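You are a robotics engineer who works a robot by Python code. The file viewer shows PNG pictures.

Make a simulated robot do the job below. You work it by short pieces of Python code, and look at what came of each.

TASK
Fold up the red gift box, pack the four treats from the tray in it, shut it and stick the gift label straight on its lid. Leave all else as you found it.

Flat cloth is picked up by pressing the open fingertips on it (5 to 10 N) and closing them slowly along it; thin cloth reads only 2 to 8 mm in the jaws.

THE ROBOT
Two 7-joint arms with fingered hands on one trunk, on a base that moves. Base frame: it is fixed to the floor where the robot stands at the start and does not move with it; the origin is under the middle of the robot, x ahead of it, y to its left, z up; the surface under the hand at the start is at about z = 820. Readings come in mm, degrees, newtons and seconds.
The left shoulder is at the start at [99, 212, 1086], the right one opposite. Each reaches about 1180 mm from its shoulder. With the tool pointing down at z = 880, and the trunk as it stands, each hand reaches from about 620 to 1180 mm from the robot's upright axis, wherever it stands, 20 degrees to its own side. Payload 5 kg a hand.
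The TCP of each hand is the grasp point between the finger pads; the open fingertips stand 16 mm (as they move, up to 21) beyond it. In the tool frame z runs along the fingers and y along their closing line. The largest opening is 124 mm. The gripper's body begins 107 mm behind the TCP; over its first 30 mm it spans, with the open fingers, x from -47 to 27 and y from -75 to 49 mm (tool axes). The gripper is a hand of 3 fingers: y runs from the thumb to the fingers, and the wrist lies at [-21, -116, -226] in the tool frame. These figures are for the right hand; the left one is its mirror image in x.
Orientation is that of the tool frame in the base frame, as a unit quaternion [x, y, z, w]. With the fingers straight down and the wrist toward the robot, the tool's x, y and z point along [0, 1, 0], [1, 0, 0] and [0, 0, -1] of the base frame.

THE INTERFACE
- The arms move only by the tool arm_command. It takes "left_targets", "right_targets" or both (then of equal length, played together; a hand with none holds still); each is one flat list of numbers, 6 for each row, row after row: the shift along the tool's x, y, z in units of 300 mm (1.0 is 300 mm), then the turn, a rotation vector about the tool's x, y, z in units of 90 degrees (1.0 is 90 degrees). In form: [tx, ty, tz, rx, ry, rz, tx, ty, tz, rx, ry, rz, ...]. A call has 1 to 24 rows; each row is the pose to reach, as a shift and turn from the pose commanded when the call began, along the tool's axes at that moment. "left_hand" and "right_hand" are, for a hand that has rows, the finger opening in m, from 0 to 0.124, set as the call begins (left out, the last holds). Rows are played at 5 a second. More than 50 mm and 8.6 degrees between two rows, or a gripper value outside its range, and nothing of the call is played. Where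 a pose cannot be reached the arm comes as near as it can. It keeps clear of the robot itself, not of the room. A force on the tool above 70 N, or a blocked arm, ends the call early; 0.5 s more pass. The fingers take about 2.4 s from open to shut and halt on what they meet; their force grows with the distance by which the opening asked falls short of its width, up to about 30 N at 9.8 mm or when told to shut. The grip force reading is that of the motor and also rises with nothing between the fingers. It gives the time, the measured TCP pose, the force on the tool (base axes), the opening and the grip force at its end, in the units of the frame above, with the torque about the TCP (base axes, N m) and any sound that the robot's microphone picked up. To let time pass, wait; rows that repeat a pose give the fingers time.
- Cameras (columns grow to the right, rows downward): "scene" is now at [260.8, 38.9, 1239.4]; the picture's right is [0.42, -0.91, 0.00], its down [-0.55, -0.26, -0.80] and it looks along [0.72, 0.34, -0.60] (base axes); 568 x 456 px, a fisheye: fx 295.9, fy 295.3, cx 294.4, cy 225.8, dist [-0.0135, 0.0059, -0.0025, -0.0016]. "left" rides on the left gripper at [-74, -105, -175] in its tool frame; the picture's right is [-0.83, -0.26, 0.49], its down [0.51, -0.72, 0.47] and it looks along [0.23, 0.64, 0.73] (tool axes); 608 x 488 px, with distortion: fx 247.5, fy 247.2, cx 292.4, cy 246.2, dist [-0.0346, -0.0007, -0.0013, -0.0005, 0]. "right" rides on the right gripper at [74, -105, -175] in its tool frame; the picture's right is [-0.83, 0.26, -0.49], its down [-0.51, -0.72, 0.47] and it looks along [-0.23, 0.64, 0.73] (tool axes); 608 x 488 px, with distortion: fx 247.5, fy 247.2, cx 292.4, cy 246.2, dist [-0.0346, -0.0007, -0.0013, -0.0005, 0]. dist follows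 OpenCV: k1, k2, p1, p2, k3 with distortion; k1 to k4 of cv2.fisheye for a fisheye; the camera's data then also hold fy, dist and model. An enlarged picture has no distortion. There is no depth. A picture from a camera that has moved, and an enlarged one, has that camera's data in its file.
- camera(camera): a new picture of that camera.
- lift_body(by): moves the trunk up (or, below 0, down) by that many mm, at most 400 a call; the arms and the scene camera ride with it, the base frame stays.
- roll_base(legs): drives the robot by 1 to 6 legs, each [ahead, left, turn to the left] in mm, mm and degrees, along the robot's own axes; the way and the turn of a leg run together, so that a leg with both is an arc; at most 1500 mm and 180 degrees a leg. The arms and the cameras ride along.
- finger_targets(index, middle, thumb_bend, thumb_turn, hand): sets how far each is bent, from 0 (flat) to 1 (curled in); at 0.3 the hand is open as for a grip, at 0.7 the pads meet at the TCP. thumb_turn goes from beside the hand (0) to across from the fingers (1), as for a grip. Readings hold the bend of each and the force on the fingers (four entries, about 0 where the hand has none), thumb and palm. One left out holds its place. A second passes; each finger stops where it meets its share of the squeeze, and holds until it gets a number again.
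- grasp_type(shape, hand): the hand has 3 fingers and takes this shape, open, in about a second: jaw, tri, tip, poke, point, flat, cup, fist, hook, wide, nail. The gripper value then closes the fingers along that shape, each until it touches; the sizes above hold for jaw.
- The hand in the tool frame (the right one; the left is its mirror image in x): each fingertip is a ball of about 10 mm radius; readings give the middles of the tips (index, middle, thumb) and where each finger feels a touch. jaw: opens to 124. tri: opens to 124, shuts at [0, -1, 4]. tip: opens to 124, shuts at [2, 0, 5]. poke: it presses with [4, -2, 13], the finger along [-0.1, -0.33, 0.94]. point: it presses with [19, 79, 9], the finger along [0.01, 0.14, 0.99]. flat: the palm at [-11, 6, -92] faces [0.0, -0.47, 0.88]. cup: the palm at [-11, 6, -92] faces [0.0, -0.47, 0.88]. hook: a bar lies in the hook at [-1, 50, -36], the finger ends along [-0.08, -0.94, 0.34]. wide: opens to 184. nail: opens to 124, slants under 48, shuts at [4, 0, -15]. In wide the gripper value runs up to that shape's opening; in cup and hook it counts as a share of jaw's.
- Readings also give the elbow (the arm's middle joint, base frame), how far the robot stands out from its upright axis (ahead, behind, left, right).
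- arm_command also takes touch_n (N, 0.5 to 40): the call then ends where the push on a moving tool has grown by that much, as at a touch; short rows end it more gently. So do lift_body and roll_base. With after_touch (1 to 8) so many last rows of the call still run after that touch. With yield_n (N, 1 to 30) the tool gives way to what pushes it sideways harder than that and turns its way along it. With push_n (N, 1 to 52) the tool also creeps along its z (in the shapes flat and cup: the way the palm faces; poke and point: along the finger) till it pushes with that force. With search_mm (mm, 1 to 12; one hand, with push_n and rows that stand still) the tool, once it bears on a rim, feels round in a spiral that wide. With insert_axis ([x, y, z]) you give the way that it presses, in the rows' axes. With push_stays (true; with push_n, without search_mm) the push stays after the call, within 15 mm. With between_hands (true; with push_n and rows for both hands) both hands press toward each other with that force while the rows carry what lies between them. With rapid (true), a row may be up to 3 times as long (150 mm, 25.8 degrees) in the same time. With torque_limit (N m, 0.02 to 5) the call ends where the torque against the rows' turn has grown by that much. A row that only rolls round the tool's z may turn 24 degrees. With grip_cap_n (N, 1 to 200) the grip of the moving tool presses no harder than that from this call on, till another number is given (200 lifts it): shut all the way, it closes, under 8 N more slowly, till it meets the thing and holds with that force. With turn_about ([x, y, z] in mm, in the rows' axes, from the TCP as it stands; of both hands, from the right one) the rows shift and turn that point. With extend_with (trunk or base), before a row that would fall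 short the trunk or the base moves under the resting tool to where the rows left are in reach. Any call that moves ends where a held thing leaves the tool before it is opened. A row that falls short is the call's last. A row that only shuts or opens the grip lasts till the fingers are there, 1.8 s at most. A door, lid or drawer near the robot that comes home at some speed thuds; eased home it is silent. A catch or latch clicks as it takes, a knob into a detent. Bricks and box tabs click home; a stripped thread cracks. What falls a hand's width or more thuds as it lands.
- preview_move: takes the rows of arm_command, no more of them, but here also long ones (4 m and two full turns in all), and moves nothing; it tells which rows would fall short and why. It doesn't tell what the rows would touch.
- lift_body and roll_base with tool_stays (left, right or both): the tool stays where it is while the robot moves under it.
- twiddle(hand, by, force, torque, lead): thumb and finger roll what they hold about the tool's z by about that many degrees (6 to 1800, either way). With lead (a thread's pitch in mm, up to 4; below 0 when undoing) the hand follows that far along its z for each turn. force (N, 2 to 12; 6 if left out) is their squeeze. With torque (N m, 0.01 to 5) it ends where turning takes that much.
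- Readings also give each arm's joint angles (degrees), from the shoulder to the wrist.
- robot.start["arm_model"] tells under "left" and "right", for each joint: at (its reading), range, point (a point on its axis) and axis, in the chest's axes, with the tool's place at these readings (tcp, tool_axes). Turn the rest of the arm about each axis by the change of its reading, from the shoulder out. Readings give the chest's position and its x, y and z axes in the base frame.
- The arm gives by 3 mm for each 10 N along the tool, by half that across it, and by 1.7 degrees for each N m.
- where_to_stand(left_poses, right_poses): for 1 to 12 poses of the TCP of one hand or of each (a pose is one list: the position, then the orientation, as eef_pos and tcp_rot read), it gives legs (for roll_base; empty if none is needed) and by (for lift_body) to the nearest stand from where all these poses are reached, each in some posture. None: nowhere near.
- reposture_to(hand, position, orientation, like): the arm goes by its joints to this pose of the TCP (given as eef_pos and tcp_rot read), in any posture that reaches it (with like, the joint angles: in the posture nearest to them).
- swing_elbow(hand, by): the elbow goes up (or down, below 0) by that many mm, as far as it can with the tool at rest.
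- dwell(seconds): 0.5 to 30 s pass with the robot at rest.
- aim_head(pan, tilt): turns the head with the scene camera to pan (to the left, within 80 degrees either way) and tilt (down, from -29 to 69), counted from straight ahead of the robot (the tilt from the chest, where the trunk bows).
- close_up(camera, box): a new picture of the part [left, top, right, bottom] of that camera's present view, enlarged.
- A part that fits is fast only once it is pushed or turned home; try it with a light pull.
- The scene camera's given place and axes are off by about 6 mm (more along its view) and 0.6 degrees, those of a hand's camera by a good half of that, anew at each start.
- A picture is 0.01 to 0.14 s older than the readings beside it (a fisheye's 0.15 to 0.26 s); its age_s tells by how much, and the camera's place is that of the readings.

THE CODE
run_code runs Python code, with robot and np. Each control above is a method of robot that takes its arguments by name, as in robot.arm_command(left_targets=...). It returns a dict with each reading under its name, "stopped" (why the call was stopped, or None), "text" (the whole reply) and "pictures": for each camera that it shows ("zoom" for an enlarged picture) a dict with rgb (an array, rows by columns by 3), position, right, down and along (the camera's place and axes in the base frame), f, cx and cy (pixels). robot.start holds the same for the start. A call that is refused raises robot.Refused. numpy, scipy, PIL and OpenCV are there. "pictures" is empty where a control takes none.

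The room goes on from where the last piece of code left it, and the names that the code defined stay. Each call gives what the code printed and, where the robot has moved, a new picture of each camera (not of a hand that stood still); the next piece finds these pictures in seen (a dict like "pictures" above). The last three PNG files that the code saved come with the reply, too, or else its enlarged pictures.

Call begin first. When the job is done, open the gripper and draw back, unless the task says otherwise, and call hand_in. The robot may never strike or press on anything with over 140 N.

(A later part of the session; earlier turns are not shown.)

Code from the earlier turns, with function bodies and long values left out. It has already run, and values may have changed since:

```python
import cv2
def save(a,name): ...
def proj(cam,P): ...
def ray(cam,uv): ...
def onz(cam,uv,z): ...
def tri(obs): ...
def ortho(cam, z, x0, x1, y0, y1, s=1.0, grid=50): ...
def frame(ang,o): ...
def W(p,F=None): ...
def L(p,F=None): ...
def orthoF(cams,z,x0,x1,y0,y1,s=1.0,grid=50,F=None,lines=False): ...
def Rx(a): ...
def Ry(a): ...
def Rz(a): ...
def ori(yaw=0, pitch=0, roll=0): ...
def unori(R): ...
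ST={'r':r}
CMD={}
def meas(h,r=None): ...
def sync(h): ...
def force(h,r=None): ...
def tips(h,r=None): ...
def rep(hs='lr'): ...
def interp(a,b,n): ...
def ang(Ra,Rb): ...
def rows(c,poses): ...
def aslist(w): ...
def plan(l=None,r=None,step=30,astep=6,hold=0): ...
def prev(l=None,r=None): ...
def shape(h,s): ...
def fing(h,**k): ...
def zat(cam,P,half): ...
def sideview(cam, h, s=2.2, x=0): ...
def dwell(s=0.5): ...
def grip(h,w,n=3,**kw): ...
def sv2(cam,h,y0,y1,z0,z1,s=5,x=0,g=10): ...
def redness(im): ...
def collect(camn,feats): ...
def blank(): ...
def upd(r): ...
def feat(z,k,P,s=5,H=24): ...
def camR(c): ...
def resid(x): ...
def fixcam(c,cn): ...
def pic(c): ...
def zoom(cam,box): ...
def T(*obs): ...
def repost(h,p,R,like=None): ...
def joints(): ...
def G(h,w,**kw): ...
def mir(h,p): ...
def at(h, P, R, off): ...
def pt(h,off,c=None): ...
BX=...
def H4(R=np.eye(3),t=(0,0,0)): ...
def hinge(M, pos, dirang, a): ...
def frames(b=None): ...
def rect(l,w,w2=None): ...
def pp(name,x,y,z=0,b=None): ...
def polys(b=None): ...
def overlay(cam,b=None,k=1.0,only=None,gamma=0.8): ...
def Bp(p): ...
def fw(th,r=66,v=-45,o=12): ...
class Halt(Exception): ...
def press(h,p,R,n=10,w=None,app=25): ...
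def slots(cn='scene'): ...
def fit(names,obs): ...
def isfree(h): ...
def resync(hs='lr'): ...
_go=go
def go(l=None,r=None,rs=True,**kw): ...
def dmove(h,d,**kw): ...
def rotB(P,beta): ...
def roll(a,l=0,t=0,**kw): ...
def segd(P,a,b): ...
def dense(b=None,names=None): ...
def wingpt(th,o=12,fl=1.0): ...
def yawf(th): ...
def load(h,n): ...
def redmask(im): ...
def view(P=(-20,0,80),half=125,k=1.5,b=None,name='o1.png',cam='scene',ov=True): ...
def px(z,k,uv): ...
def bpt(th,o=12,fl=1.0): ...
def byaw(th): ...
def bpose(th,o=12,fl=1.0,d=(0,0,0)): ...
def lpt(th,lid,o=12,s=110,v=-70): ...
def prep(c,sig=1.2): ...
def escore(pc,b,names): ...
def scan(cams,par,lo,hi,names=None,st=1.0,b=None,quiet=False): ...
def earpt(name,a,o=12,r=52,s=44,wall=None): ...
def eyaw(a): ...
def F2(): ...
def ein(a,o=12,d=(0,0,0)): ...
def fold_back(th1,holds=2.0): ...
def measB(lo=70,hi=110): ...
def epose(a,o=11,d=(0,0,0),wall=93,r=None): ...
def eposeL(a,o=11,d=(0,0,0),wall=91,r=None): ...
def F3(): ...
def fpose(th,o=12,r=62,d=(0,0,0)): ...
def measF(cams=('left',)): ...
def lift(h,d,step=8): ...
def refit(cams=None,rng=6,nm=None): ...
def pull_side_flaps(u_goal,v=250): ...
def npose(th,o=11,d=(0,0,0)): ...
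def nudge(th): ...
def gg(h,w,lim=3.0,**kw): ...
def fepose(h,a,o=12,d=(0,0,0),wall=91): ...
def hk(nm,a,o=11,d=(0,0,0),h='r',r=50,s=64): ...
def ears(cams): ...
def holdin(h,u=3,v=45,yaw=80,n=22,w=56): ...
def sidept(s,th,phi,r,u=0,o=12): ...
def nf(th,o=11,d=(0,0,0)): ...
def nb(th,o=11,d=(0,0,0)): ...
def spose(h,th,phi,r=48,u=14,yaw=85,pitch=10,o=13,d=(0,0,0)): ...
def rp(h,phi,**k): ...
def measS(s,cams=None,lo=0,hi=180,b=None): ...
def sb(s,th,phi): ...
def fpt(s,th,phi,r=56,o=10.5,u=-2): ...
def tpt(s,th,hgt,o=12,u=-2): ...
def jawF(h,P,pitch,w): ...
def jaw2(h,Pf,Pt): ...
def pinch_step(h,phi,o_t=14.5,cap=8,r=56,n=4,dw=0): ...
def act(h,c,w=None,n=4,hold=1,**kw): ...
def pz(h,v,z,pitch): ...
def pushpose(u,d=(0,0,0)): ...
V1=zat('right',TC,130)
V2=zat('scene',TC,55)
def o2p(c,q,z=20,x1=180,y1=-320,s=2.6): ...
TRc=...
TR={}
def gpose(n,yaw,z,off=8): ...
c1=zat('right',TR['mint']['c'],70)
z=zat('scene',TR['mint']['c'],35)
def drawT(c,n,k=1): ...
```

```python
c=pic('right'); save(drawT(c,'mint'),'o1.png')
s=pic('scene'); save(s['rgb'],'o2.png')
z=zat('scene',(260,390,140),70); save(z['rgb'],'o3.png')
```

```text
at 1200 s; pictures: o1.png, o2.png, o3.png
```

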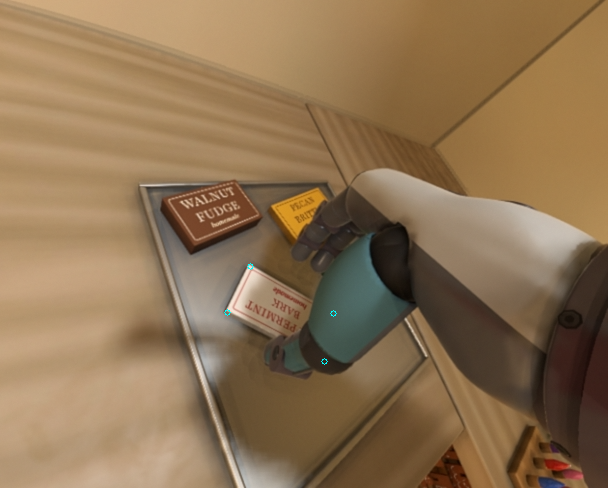

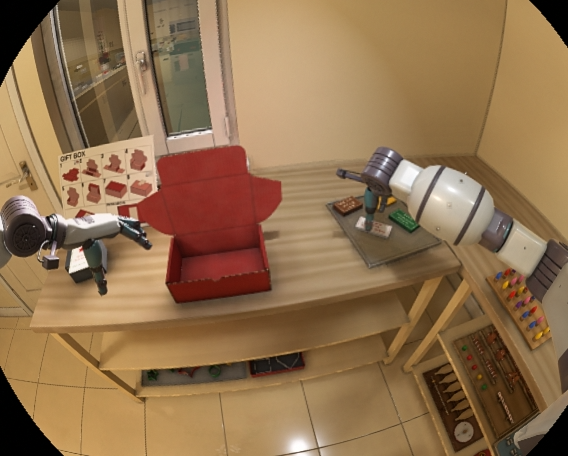

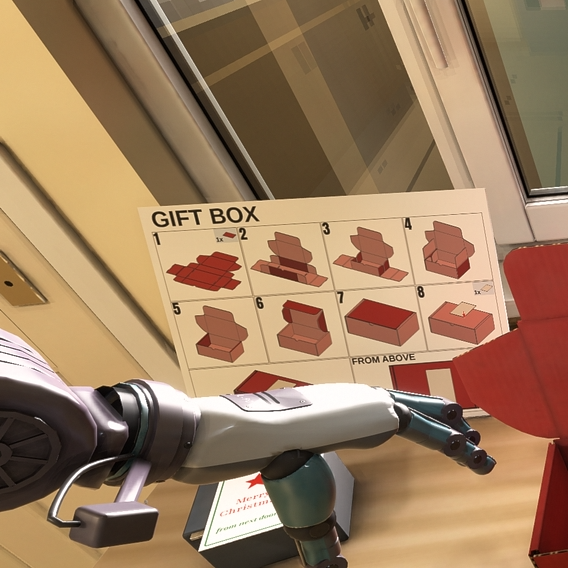

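```python
G('r',gpose('mint',-39.4,36),step=10); rep('r')
res=dmove('r',[0,0,-22],step=2,touch_n=2.0); print(res['stopped']); rep('r')
c=pic('right'); save(drawT(c,'mint'),'o1.png')
z=zat('scene',TR['mint']['c'],50); save(z['rgb'],'o2.png')
```

```text
r t 1201.4 p [  10.3 -443.1   35.9] ypr [-39.1   0.3  -0.1] F [ 0.3 -0.3  0.7] w 75.5 ff [0.1, 0.1, 0.0, 0.1, 0.0, 0.0] tips [[51.0, -466.8, 31.9], [38.3, -486.3, 31.2], [-26.6, -412.7, 31.5]]
  >> stopped in row 9 (right hand): the force on the tool changed by as much as was asked; the commanded pose now lies on the row's line, as far along as the tool got
stopped in row 9 (right hand): the force on the tool changed by as much as was asked; the commanded pose now lies on the row's line, as far along as the tool got
r t 1203.7 p [  11.3 -443.6   22.3] ypr [-39.1   0.3  -0.1] F [ 0.3  0.2 -0.3] w 75.5 ff [0.0, 0.1, 0.0, 0.1, 0.0, 0.1] tips [[52.0, -467.3, 18.3], [39.3, -486.8, 17.6], [-26.9, -412.5, 19.3]]
at 1204 s; pictures: scene, right, o1.png, o2.png
```

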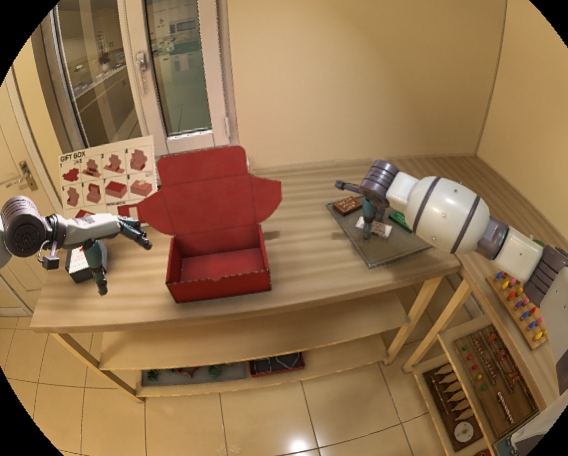

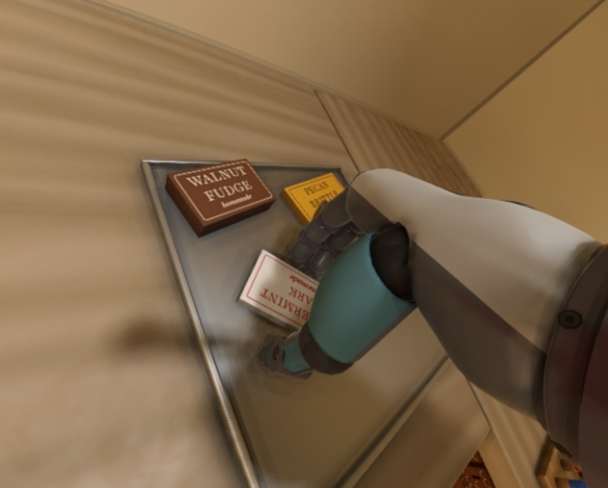

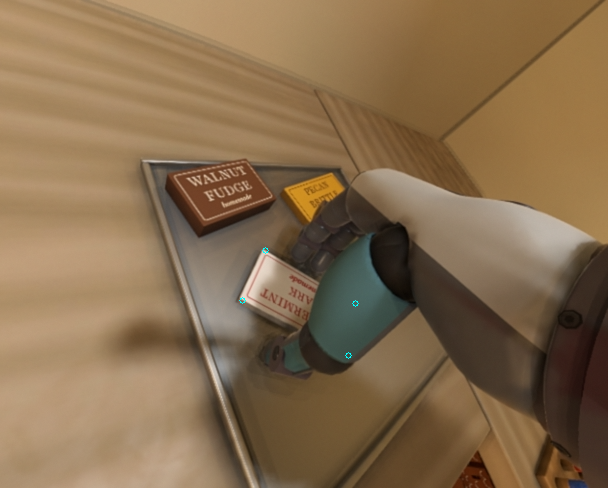

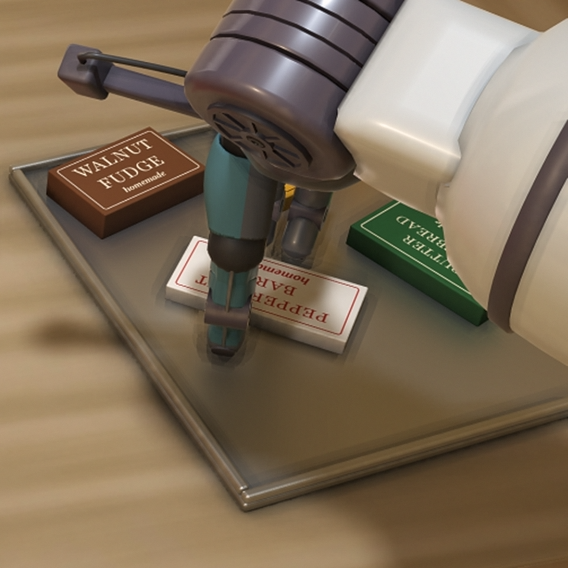

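```python
print(CMD['r'][0])
dmove('r',[0,0,-1.0],step=1,hold=1); rep('r')
grip('r',30,n=8,grip_cap_n=12); rep('r'); print(ST['r']['text'][:900])
lift('r',[0,0,20],step=5); rep('r')
z=zat('scene',TR['mint']['c'],50); save(z['rgb'],'o2.png')
```

```text
[  11.31761379 -443.64093556   22.3       ]
r t 1204.1 p [  10.4 -442.9   20.9] ypr [-39.1   0.3  -0.1] F [-0.1 -0.1  1.9] w 75.6 ff [0.0, 0.8, 0.0, 0.0, 0.9, 0.0] tips [[51.1, -466.6, 16.9], [38.4, -486.1, 16.2], [-27.8, -411.8, 17.9]]
r t 1205.9 p [  10.3 -443.2   21.4] ypr [-39.1   0.3  -0.2] F [ 0.8 -0.2  2.8] w 44.6 ff [6.9, 4.6, 0.0, 0.0, 12.9, 0.0] tips [[39.6, -456.9, 15.9], [24.7, -474.0, 15.6], [-17.3, -420.9, 17.8]]
time: 1205.9
left_eef_pos: [650.2, 221.0, 990.9]
left_tcp_rot: [0.83, 0.555, 0.027, 0.037]
left_ft_force: [0.9, 0.2, -0.4]
left_mean force: [0.14, 0.09, 0.04]
left_wrist_torque: [-0.01, 0.02, 0.02]
left_gripper_width: 119.6
left_gripper_force: 0.1
left_shape: jaw
left_bend: [0.31, 0.3, 0.32, 0.97]
left_finger forces: [0.1, 0.1, 0.0, 0.0, 0.0, 0.0]
left_fingertips: [[-9.4, 71.0, 3.7], [15.2, 72.9, 5.4], [0.3, -71.4, 1.8]]
left_joint angles: [119.5, 75.4, -102.9, 121.1, 79.9, -40.1, 9.4]
left_elbow: [131.7, 467.8, 1265.9]
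right_eef_pos: [1006.2, -350.4, 841.4]
right_tcp_rot: [0.828, 0.561, 0.0, 0.003]
right_ft_force: [0.8, 0.0, 2.8]
right_mean force: [-0.1, 0.31, 2.86]
right_wrist_torque: [0.05, 0.08, 0.02]
right_gripper_width: 44.6
right_gripper_force: 12.3
right_shape: jaw
right_bend: [0.56, 0.56, 0.55, 1.0]
right_finger forces: [6.9, 4.6, 0.0, 0.0, 12.9, 0.0]
right_fingertips: [[7.9, 31
r t 1207.3 p [   9.7 -443.8   41.9] ypr [-39.1   0.4  -0.3] F [ 0.3  1.4 -0.5] w 44.1 ff [6.7, 4.3, 0.0, 0.0, 10.7, 0.0] tips [[39.0, -457.4, 36.5], [24.1, -474.6, 36.2], [-17.9, -421.5, 38.3]]
at 1207 s; pictures: scene, right, o2.png
```

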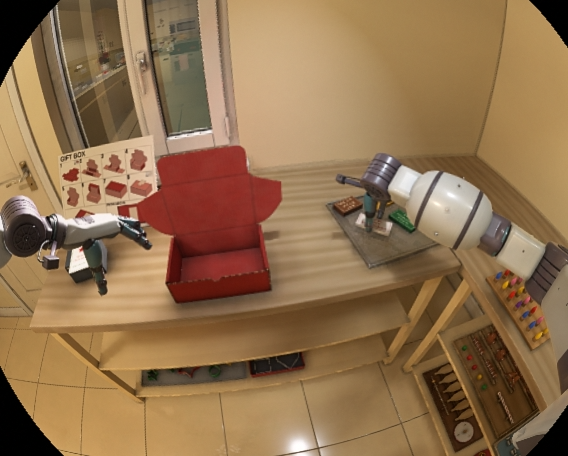

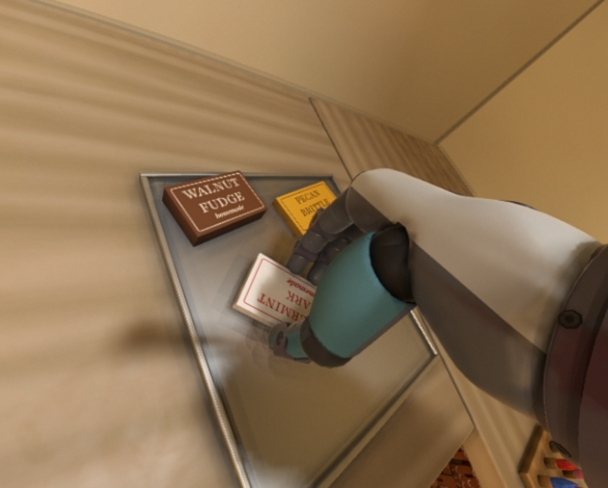

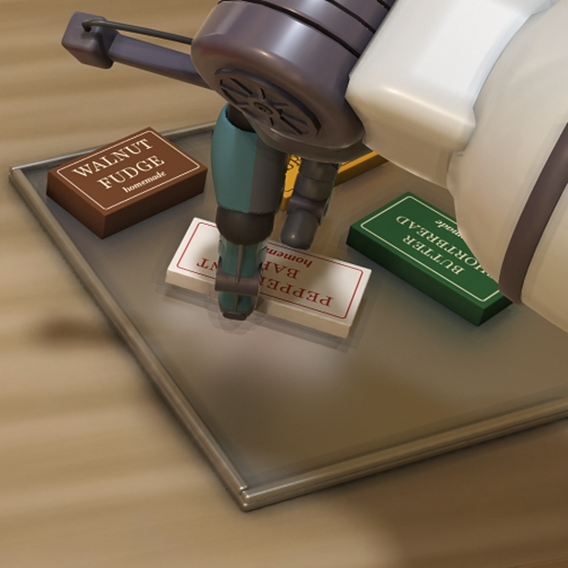

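```python
zr=zat('right',TR['mint']['c']+[0,0,20],70); save(zr['rgb'],'o1.png')
print(z['position'],L(z['position']))
for uv in [(196,218),(371,269),(166,270),(350,323)]:
    print([L(onz(z,uv,820+h)).round(1) for h in (17,30,37)])
t=TR['mint']; a=np.radians(t['a']); e1=np.array([np.cos(a),np.sin(a),0])*t['l']/2; e2=np.array([-np.sin(a),np.cos(a),0])*t['w']/2
for sx in (-1,1):
    for sy in (-1,1):
        P=t['c']+sx*e1+sy*e2; print(P.round(1),proj(z,W(P)).round(0),proj(z,W(P+[0,0,20])).round(0),proj(zr,W(P+[0,0,20])).round(0))
```

```text
[ 322.54179413 -184.80511812 1422.23169022] [-592.87319828  -81.28467856  602.23169022]
[array([  73.9, -433.8,   17. ]), array([  59.1, -426. ,   30. ]), array([  51.1, -421.8,   37. ])]
[array([   6.5, -516. ,   17. ]), array([  -6.8, -506.4,   30. ]), array([ -14. , -501.2,   37. ])]
[array([  31.8, -398.4,   17. ]), array([  17.9, -391.4,   30. ]), array([  10.5, -387.6,   37. ])]
[array([ -34.1, -483.1,   17. ]), array([ -46.5, -474.1,   30. ]), array([ -53.2, -469.3,   37. ])]
[  18.4 -393.8   17.2] [167. 285.] [171. 259.] [ 84. 235.]
[  58.3 -426.6   17.2] [194. 235.] [199. 209.] [162.  64.]
[ -47.7 -474.2   17.2] [346. 341.] [354. 315.] [450. 427.]
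[  -7.8 -507.    17.2] [368. 287.] [376. 260.] [470. 247.]
at 1207 s; pictures: o1.png
```

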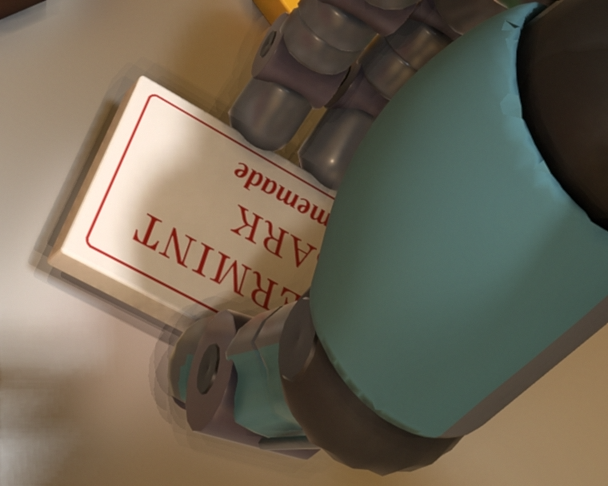

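```python
dwell(0.5)
z=zat('scene',TR['mint']['c']+[0,0,10],26); save(z['rgb'],'o2.png'); rep('r')
zr=zat('right',TR['mint']['c']+[0,0,20],70)
for h in (17,24,30,37):
    print(h,L(onz(zr,(142,75),820+h)).round(1),L(onz(zr,(60,251),820+h)).round(1))
```

```text
r t 1207.8 p [   9.9 -443.6   41.6] ypr [-39.1   0.4  -0.3] F [-0.9 -0.7 -1.6] w 44.1 ff [6.7, 4.3, 0.0, 0.1, 10.6, 0.0] tips [[39.1, -457.3, 36.2], [24.3, -474.4, 35.9], [-17.7, -421.3, 38.0]]
17 [  63.9 -431.2   17. ] [  19.8 -395.3   17. ]
24 [  60.7 -427.1   24. ] [  18.3 -392.5   24. ]
30 [  58.  -423.6   30. ] [  17.  -390.1   30. ]
37 [  54.9 -419.5   37. ] [  15.4 -387.3   37. ]
at 1208 s; pictures: scene, o2.png
```

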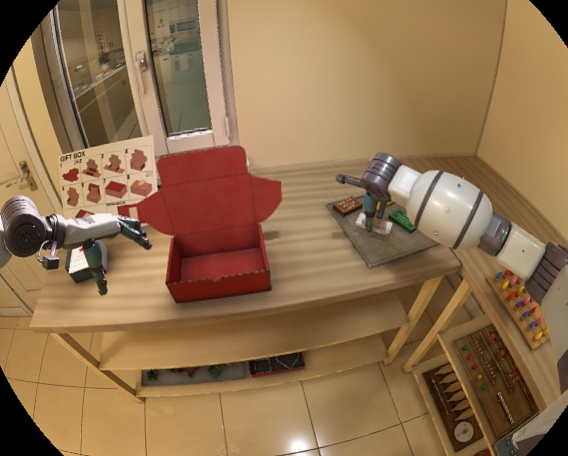

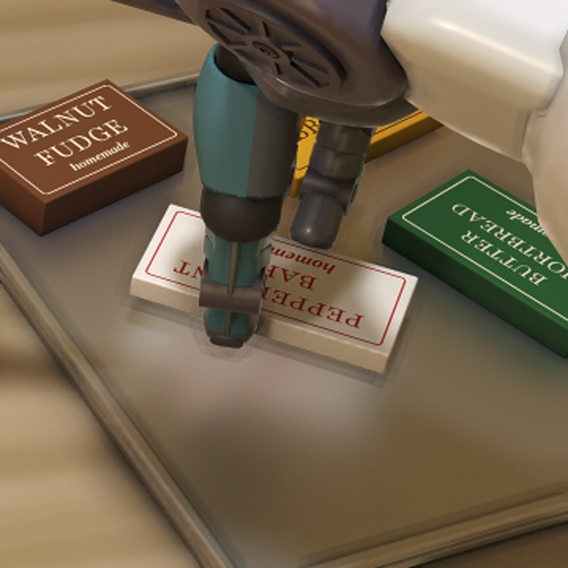

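```python
p0=CMD['r'][0].copy()
lift('r',[0,0,12],step=5)
G('r',(p0+[-25,10,12],ori(35,0.5)),step=8,astep=4); dwell(1.0); rep('r'); print(ST['r']['right_mean force'] if 'right_mean force' in ST['r'] else '')
z=zat('scene',meas('r')[0],24); save(z['rgb'],'o2.png')
zr=zat('right',meas('r')[0]+[0,0,-10],70); save(zr['rgb'],'o1.png')
```

```text
r t 1214.1 p [ -14.5 -433.5   53.4] ypr [34.7  0.9 -0.2] F [-0.2  0.5 -1.3] w 44.0 ff [6.8, 4.3, 0.0, 0.0, 10.5, 0.0] tips [[6.8, -409.1, 48.3], [19.1, -428.2, 47.9], [-43.6, -453.8, 49.4]]
[-0.05, -0.18, -0.68]
at 1214 s; pictures: scene, right, o2.png, o1.png
```

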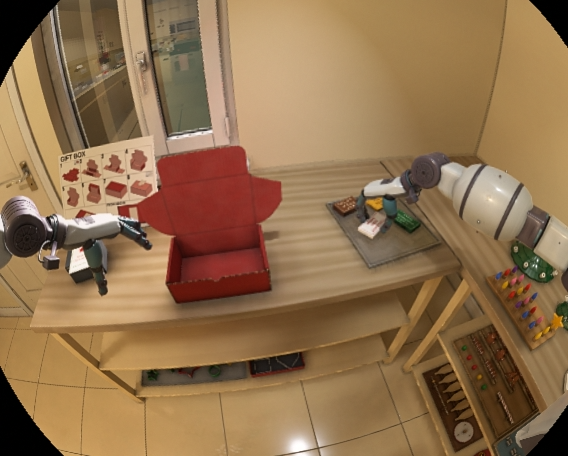

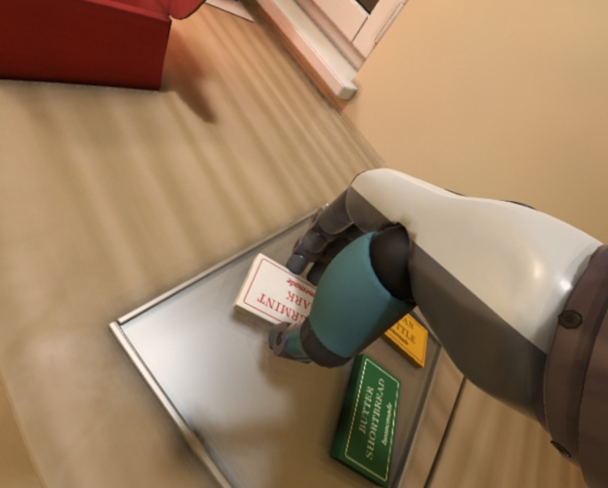

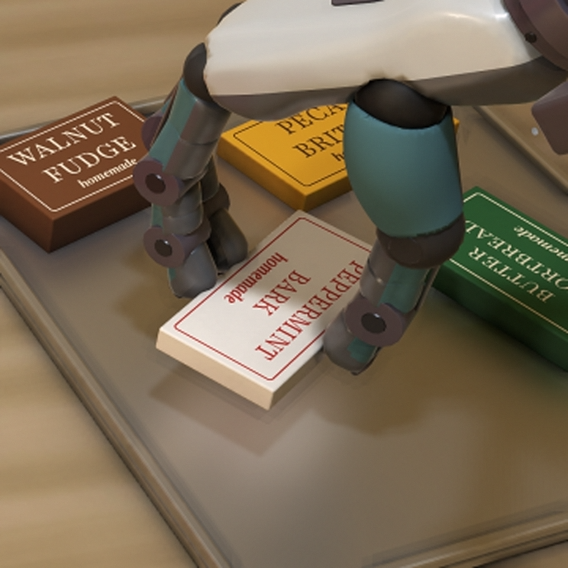

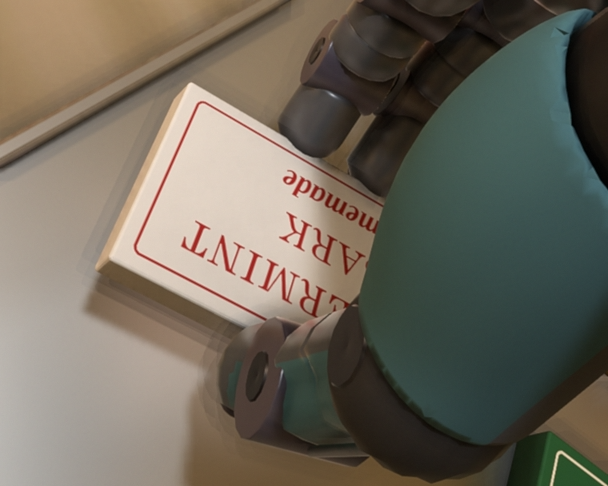

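```python
path=[(np.array([-50,-360,110.]),ori(45,0.5)),(np.array([-85,-200,135.]),ori(70,0.5)),(Bp([0,-60,135]),ori(87,0.5)),(Bp([2,43,135]),ori(88,0.5))]
print(prev(r=path))
G('r',path,step=14,astep=4); dwell(0.5); rep('r')
view(P=Bp([0,0,120]),half=110,ov=False)
```

```text
every row is in reach
right fingertips at the last pose, as now bent (base frame): [[768.0, 133.0, 950.0], [790.0, 139.0, 950.0], [793.0, 70.0, 950.0]]
  >> stopped in row 3 (right hand): the held thing left the tool; the commanded pose is now the measured one
Traceback (most recent call last):
  File "code113", line 3, in <module>
    G('r',path,step=14,astep=4); dwell(0.5); rep('r')
    ~^^^^^^^^^^^^^^^^^^^^^^^^^^
  File "code18", line 2, in G
    def G(h,w,**kw): return go(**{h:w},**kw)
                            ~~^^^^^^^^^^^^^^
  File "code34", line 13, in go
    return _go(l=l,r=r,**kw)
  File "code25", line 22, in go
    if 'touch_n' not in kw and 'torque_limit' not in kw: raise Halt(res['stopped'])
                                                         ^^^^^^^^^^^^^^^^^^^^^^^^^^
Halt: stopped in row 3 (right hand): the held thing left the tool; the commanded pose is now the measured one
at 1215 s; pictures: scene, right
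```

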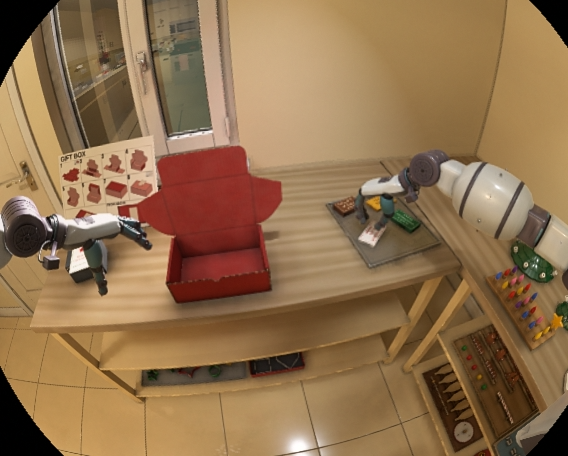

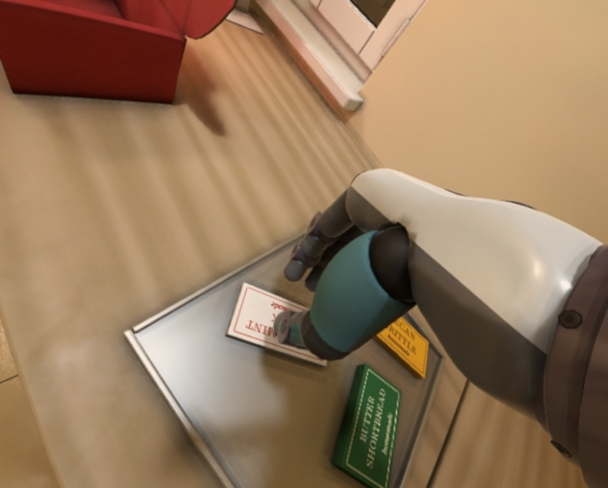

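```python
sync('r')
G('r',[(meas('r')[0]+[0,0,30],ori(40,0.5)),(np.array([-100,-260,70.]),ori(45,0.5))],rh=100)
def probe(w,P=(-100,-260),R=ori(45,0.5),z0=32,nm=None):
    G('r',(np.array([*P,z0+6.]),R),rh=w); grip('r',w,n=5)
    res=dmove('r',[0,0,-40],step=2,touch_n=1.5)
    dmove('r',[0,0,-1.5],step=1,hold=2); print('w',w); rep('r')
    zz=zat('scene',meas('r')[0]+[0,0,10],45)
    lift('r',[0,0,20]); return zz['rgb']
ims=[probe(100),probe(50)]
save(np.hstack(ims),'o1.png')
```

```text
>> stopped in row 13 (right hand): the force on the tool changed by as much as was asked; the commanded pose now lies on the row's line, as far along as the tool got
w 100
r t 1223.1 p [-100.9 -257.3   14.1] ypr [45.1  0.8  0.1] F [-1.1 -0.9  2.8] w 100.0 ff [0.0, 2.7, 0.0, 0.0, 0.1, 0.1] tips [[-64.2, -208.9, 9.8], [-47.8, -225.5, 10.1], [-144.1, -300.2, 9.5]]
  >> stopped in row 13 (right hand): the force on the tool changed by as much as was asked; the commanded pose now lies on the row's line, as far along as the tool got
w 50
r t 1229.8 p [ -99.2 -260.2   16.8] ypr [45.   0.5 -0. ] F [-0.8  1.3  2.6] w 49.9 ff [0.0, 0.0, 0.0, 0.0, 2.5, 0.0] tips [[-80.5, -229.7, 11.7], [-63.5, -245.7, 12.3], [-124.5, -285.2, 12.3]]
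at 1231 s; pictures: scene, right, o1.png
```

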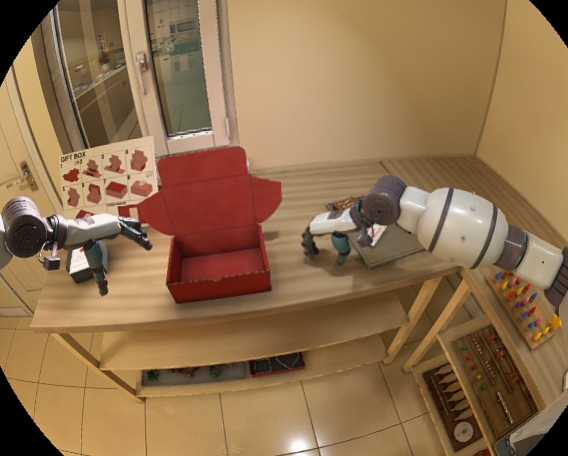

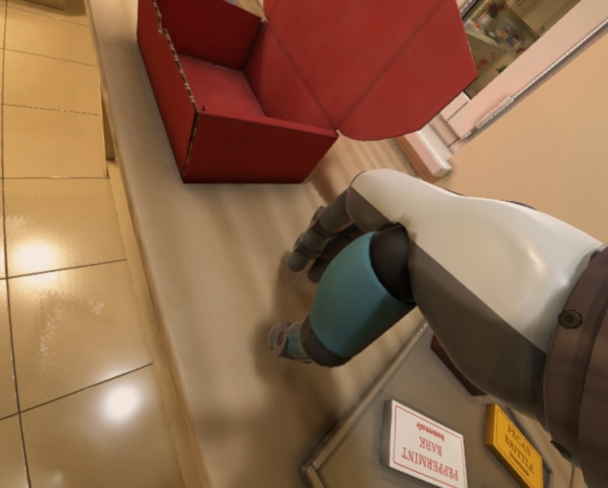

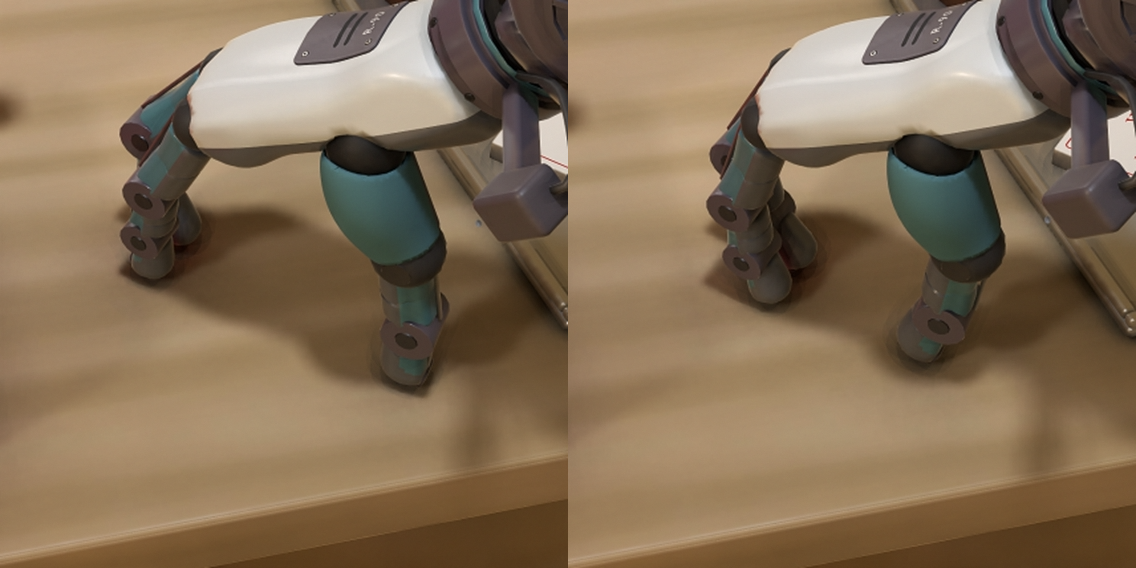

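```python
G('r',(np.array([-100,-260,50.]),ori(45,0.5)))
shape('r','nail'); dwell(1.0)
ims=[probe(62,z0=28),probe(50,z0=28)]
shape('r','tip'); dwell(1.0)
ims.append(probe(50))
save(np.hstack([i[150:450,50:500] for i in ims]),'o1.png')
```

```text
>> stopped in row 14 (right hand): the force on the tool changed by as much as was asked; the commanded pose now lies on the row's line, as far along as the tool got
w 62
r t 1239.8 p [-100.9 -262.1    9.1] ypr [45.   0.3 -0.2] F [ 0.7 -0.7  3.7] w 62.1 ff [0.0, 0.1, 0.1, 0.1, 3.3, 0.0] tips [[-72.9, -233.0, 12.8], [-95.2, -274.1, 66.1], [-131.1, -290.8, 13.6]]
  >> stopped in row 20 (right hand): the force on the tool changed by as much as was asked; the commanded pose now lies on the row's line, as far along as the tool got
w 50
r t 1248.1 p [ -99.4 -260.5   -3. ] ypr [45.1  0.8 -0. ] F [-0.4  0.3  4. ] w 49.8 ff [3.3, 0.0, 0.1, 0.0, 0.2, 0.1] tips [[-77.0, -233.4, 10.3], [-94.0, -272.9, 53.9], [-126.9, -284.2, 10.6]]
  >> stopped in row 13 (right hand): the force on the tool changed by as much as was asked; the commanded pose now lies on the row's line, as far along as the tool got
w 50
r t 1257.4 p [ -99.3 -261.7   17.2] ypr [45.   0.5 -0. ] F [-0.1  0.7  3.1] w 48.1 ff [0.1, 0.0, 0.0, 0.0, 3.4, 0.1] tips [[-75.1, -236.3, 12.6], [-93.6, -273.9, 74.2], [-123.3, -286.7, 12.8]]
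at 1258 s; pictures: scene, o1.png
```

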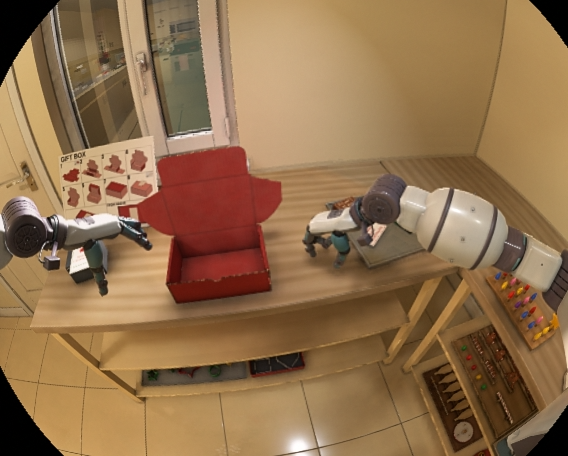

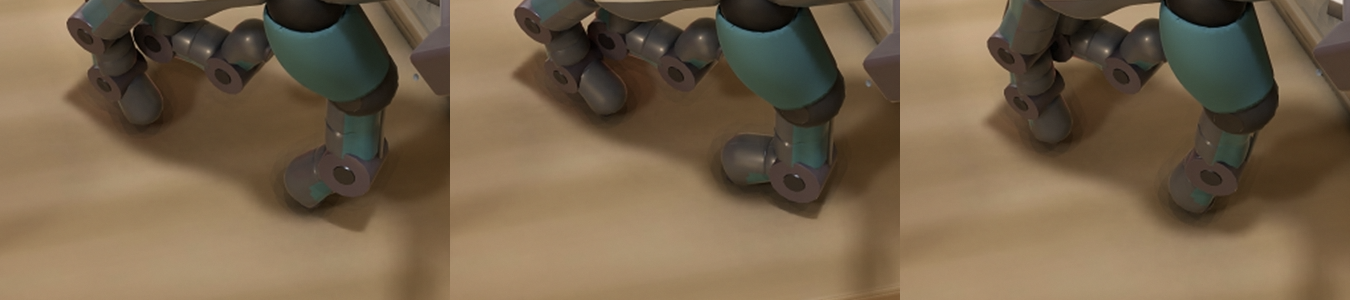

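```python
G('r',(np.array([-100,-260,90.]),ori(45,0.5)))
shape('r','jaw'); dwell(1.0)
G('r',(np.array([-90,-560,130.]),ori(0,0.5)),rh=120); dwell(0.5)
cr=pic('right'); zs=zat('scene',(30,-480,10),60)
a=orthoF(cr,16,-150,210,-660,-320,s=2); b=orthoF(zs,16,-150,210,-660,-320,s=2)
save(np.hstack([a,b]),'o1.png')
```

```text
at 1265 s; pictures: scene, right, o1.png
```

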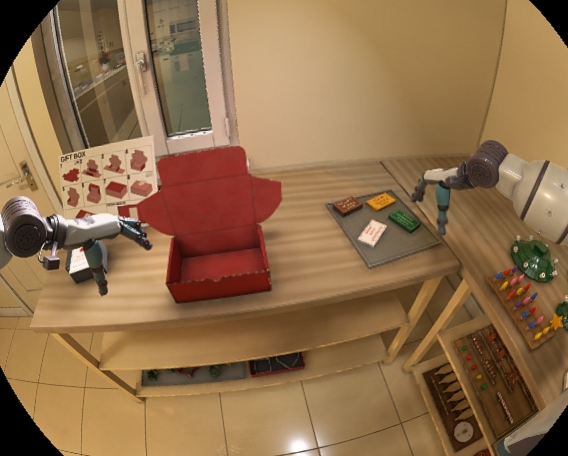

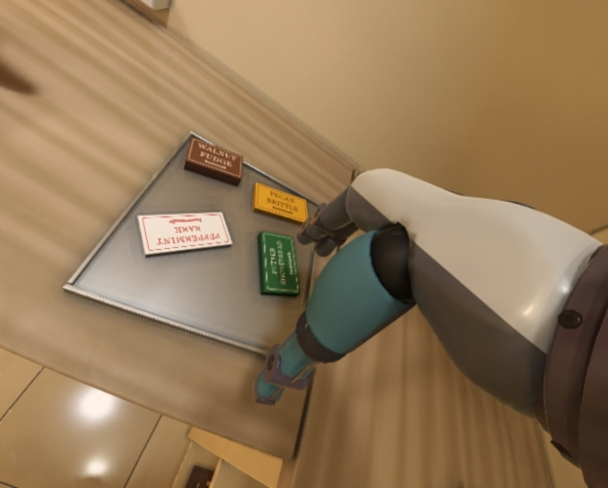

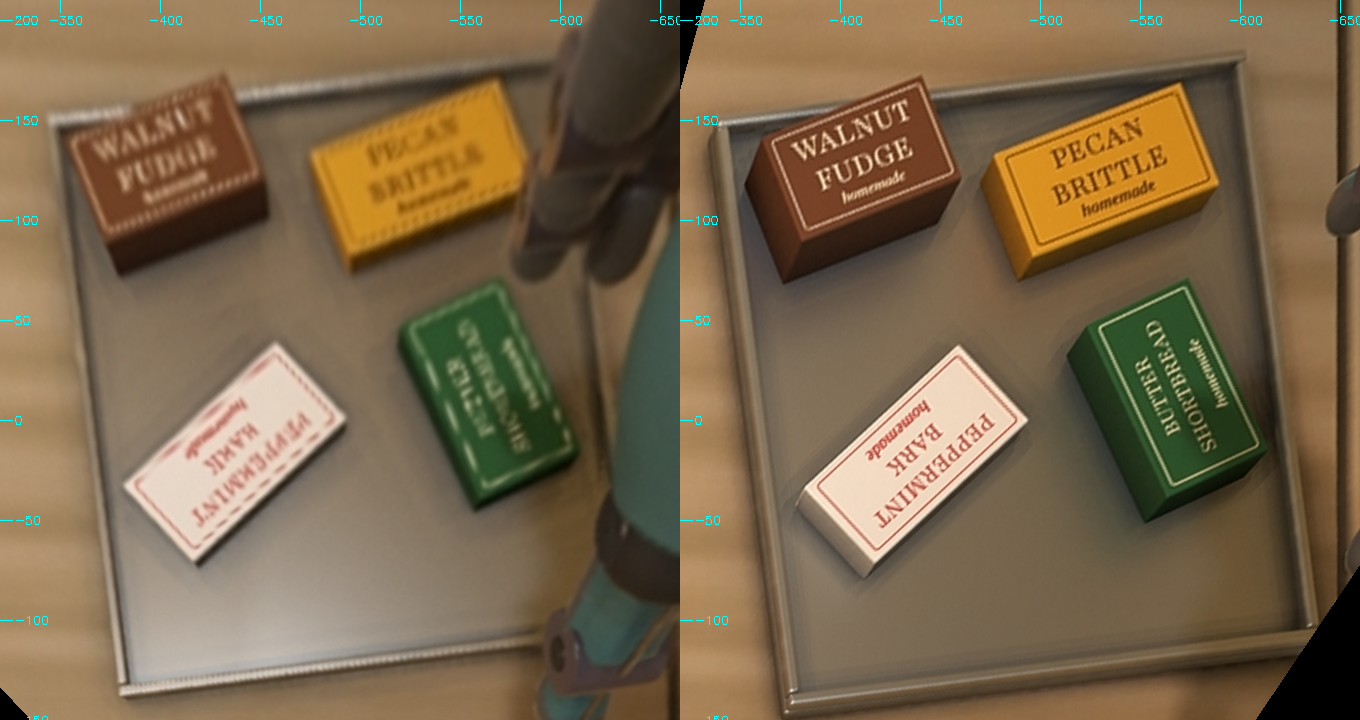

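```python
TR['mint'].update(c=np.array([-16.7,-437.8,16.]),a=-46.8,l=105.)
def lpose(n,yaw,z,dy=0,dx=2,pitch=0.6):
    R=ori(yaw,pitch); c=TR[n]['c']; return (np.array([c[0],c[1],z])+(dx*R[:,0]+dy*R[:,1])*[1,1,0],R)
print(prev(r=[lpose('mint',-46.8,70),lpose('mint',-46.8,20)]))
G('r',[lpose('mint',-46.8,90),lpose('mint',-46.8,42)],rh=118); dwell(0.5); rep('r')
z=zat('scene',TR['mint']['c'],45); save(z['rgb'],'o2.png')
zr=zat('right',TR['mint']['c'],110); save(zr['rgb'],'o1.png')
```

```text
every row is in reach
right fingertips at the last pose, as now bent (base frame): [[1044.0, -378.0, 836.0], [1031.0, -399.0, 836.0], [917.0, -317.0, 836.0]]
r t 1268.1 p [ -16.8 -435.8   40.9] ypr [-46.8   0.1  -0.1] F [-0.8 -0.2  0.4] w 116.1 ff [0.0, 0.1, 0.1, 0.0, 0.0, 0.0] tips [[33.6, -477.5, 34.0], [18.6, -496.9, 35.6], [-64.8, -384.1, 37.5]]
at 1268 s; pictures: scene, right, o2.png, o1.png
```

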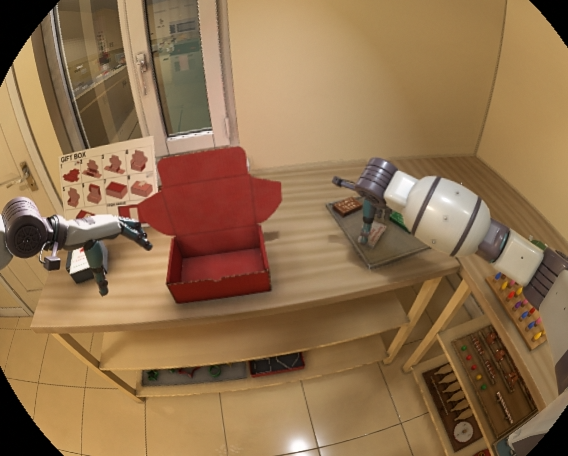

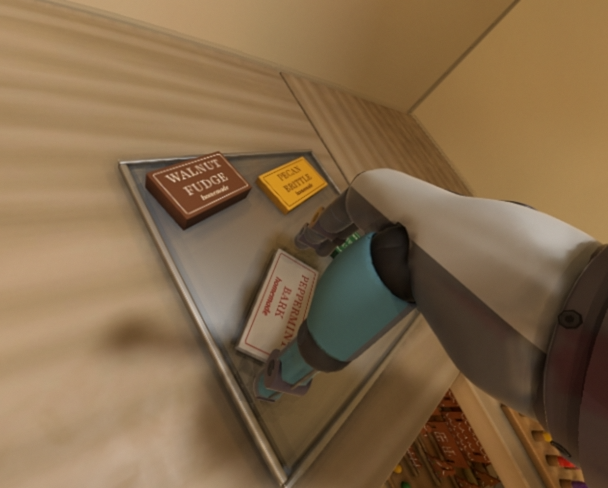

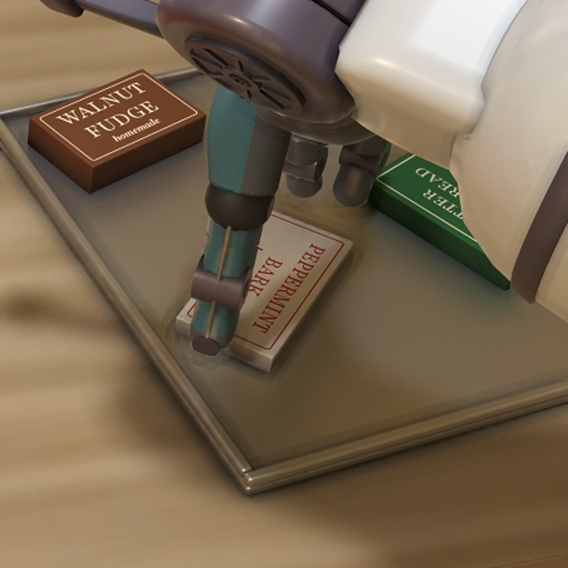

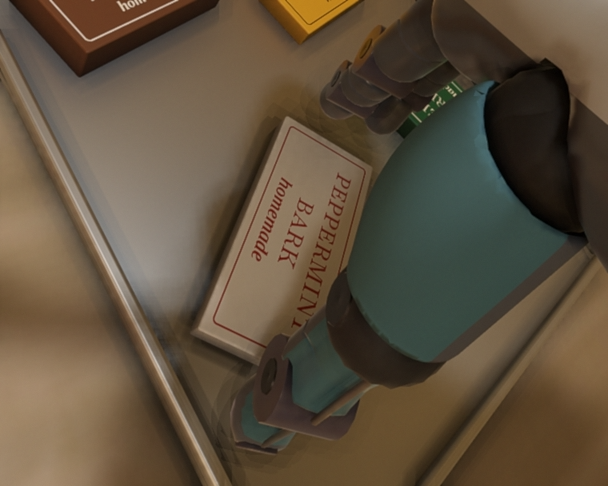

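```python
def tipinfo(n):
    t=tips('r'); a=np.radians(TR[n]['a']); e1=np.array([np.cos(a),np.sin(a)]); e2=np.array([-np.sin(a),np.cos(a)])
    d=t[:,:2]-TR[n]['c'][:2]; print('along',(d@e1).round(1),'across',(d@e2).round(1),'z',t[:,2].round(1),'half',TR[n]['l']/2)
G('r',lpose('mint',-46.8,34,dy=3.5,dx=1,pitch=1.2),step=5); tipinfo('mint')
res=dmove('r',[0,0,-20],step=2,touch_n=1.5); rep('r'); tipinfo('mint')
```

```text
along [ 65.5  69.4 -69.9] across [  7.  -17.2  -0.7] z [27.5 29.3 29.1] half 52.5
  >> stopped in row 8 (right hand): the force on the tool changed by as much as was asked; the commanded pose now lies on the row's line, as far along as the tool got
r t 1271.0 p [ -14.8 -439.5   21.2] ypr [-46.8   0.9  -0.3] F [-0.5 -0.3  0. ] w 114.1 ff [0.0, 0.0, 0.1, 0.1, 0.0, 0.0] tips [[35.6, -481.3, 15.2], [21.7, -500.5, 17.6], [-62.7, -387.8, 16.8]]
along [ 67.5  71.9 -67.9] across [  8.4 -14.9   0.7] z [15.2 17.6 16.8] half 52.5
at 1271 s; pictures: scene, right
```

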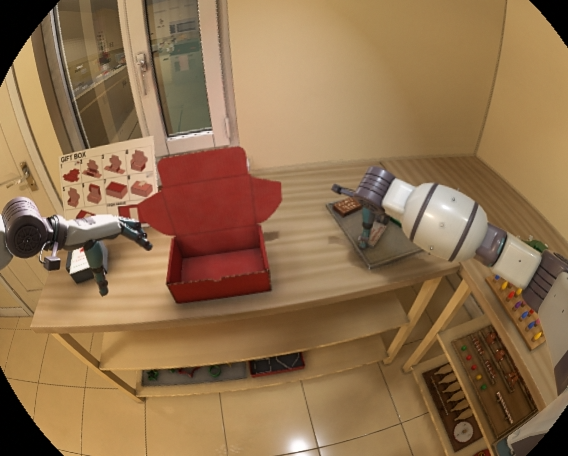

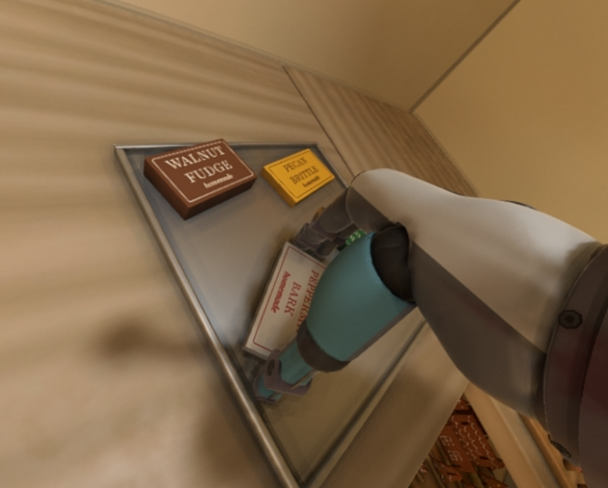

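```python
dmove('r',[0,0,-4],step=1.5,hold=2); rep('r'); tipinfo('mint')
grip('r',80,n=8,grip_cap_n=12); rep('r'); tipinfo('mint')
zr0=zat('right',TR['mint']['c'],110)
lift('r',[0,0,14],step=3); dwell(1.0); rep('r')
zr=zat('right',TR['mint']['c']+[0,0,14],110)
z=zat('scene',TR['mint']['c'],45); save(z['rgb'],'o2.png'); save(np.hstack([zr0['rgb'],zr['rgb']]),'o1.png')
```

```text
r t 1272.2 p [ -15.  -438.9   20.6] ypr [-46.9   1.4  -0.1] F [-0.4  0.8  5.7] w 114.7 ff [0.2, 3.5, 0.0, 0.0, 1.8, 0.0] tips [[35.4, -480.8, 15.1], [20.6, -499.3, 17.3], [-62.7, -387.2, 15.6]]
along [ 67.1  70.3 -68.4] across [  8.6 -14.9   1.1] z [15.1 17.3 15.6] half 52.5
r t 1274.0 p [ -15.  -439.5   20.4] ypr [-46.7   0.8  -0.2] F [-0.5  0.6  6.8] w 100.7 ff [4.5, 7.7, 0.1, 0.0, 15.1, 0.0] tips [[32.7, -478.7, 15.5], [15.7, -493.8, 16.6], [-56.1, -396.5, 17.0]]
along [ 63.6  63.  -57.1] across [  8.  -14.7  -0.5] z [15.5 16.6 17. ] half 52.5
r t 1276.5 p [ -14.7 -439.8   34.6] ypr [-46.9   1.1  -0.1] F [-0.4  0.5  0.2] w 100.5 ff [5.2, 6.7, 0.1, 0.0, 11.9, 0.0] tips [[32.8, -479.3, 30.1], [16.4, -494.8, 30.6], [-55.6, -396.7, 30.8]]
at 1277 s; pictures: scene, right, o2.png, o1.png
```

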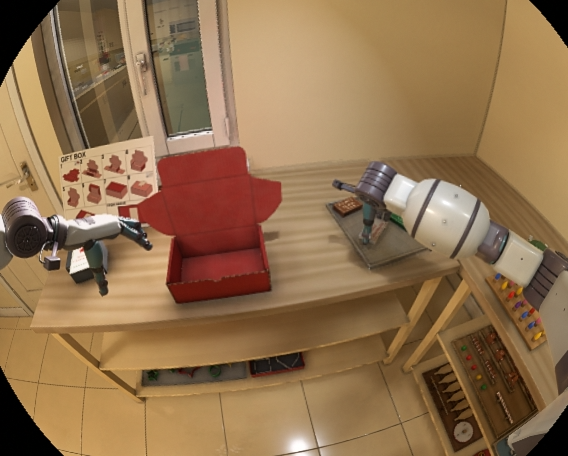

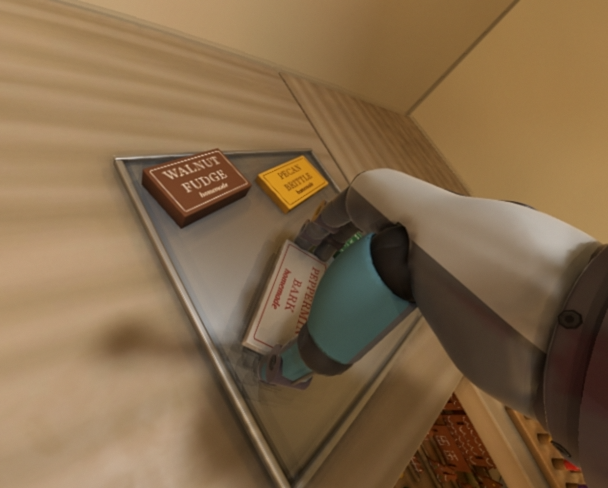

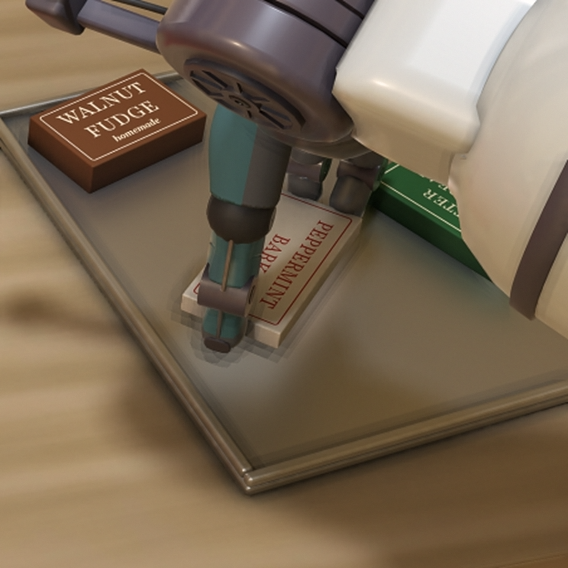

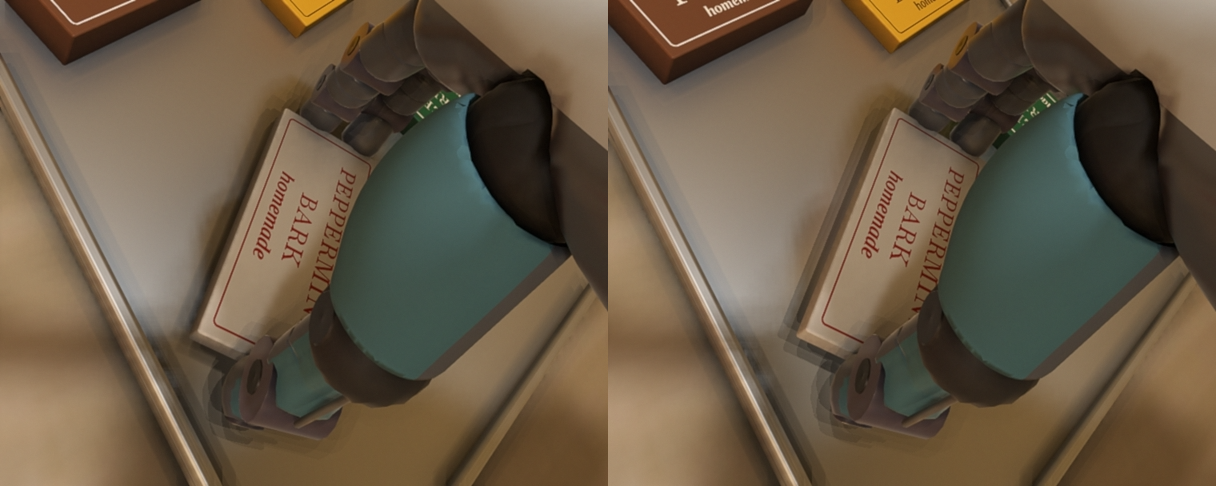

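```python
p0,R0_=CMD['r']
def heldpic():
    c=robot.close_up(camera='right',box=[180,200,400,400])['pictures']['zoom']; return c['rgb']
h0=heldpic()
for k in range(2):
    _go(r=[(p0+[0,0,14],R0_),(p0,R0_)],step=15)
    _go(r=[(p0+[-14,-8,0],R0_),(p0,R0_)],step=17)
dwell(3.0); rep('r'); print(ST['r']['right_mean force'])
h1=heldpic()
save(np.hstack([h0,h1]),'o1.png')
```

```text
r t 1283.5 p [ -14.9 -439.6   35.1] ypr [-46.9   1.1  -0.1] F [ 0.2  0.4 -0.2] w 100.5 ff [5.2, 6.7, 0.0, 0.1, 11.8, 0.0] tips [[32.7, -479.1, 30.6], [16.2, -494.6, 31.1], [-55.8, -396.5, 31.3]]
[0.01, 0.02, -0.66]
at 1284 s; pictures: scene, o1.png
```

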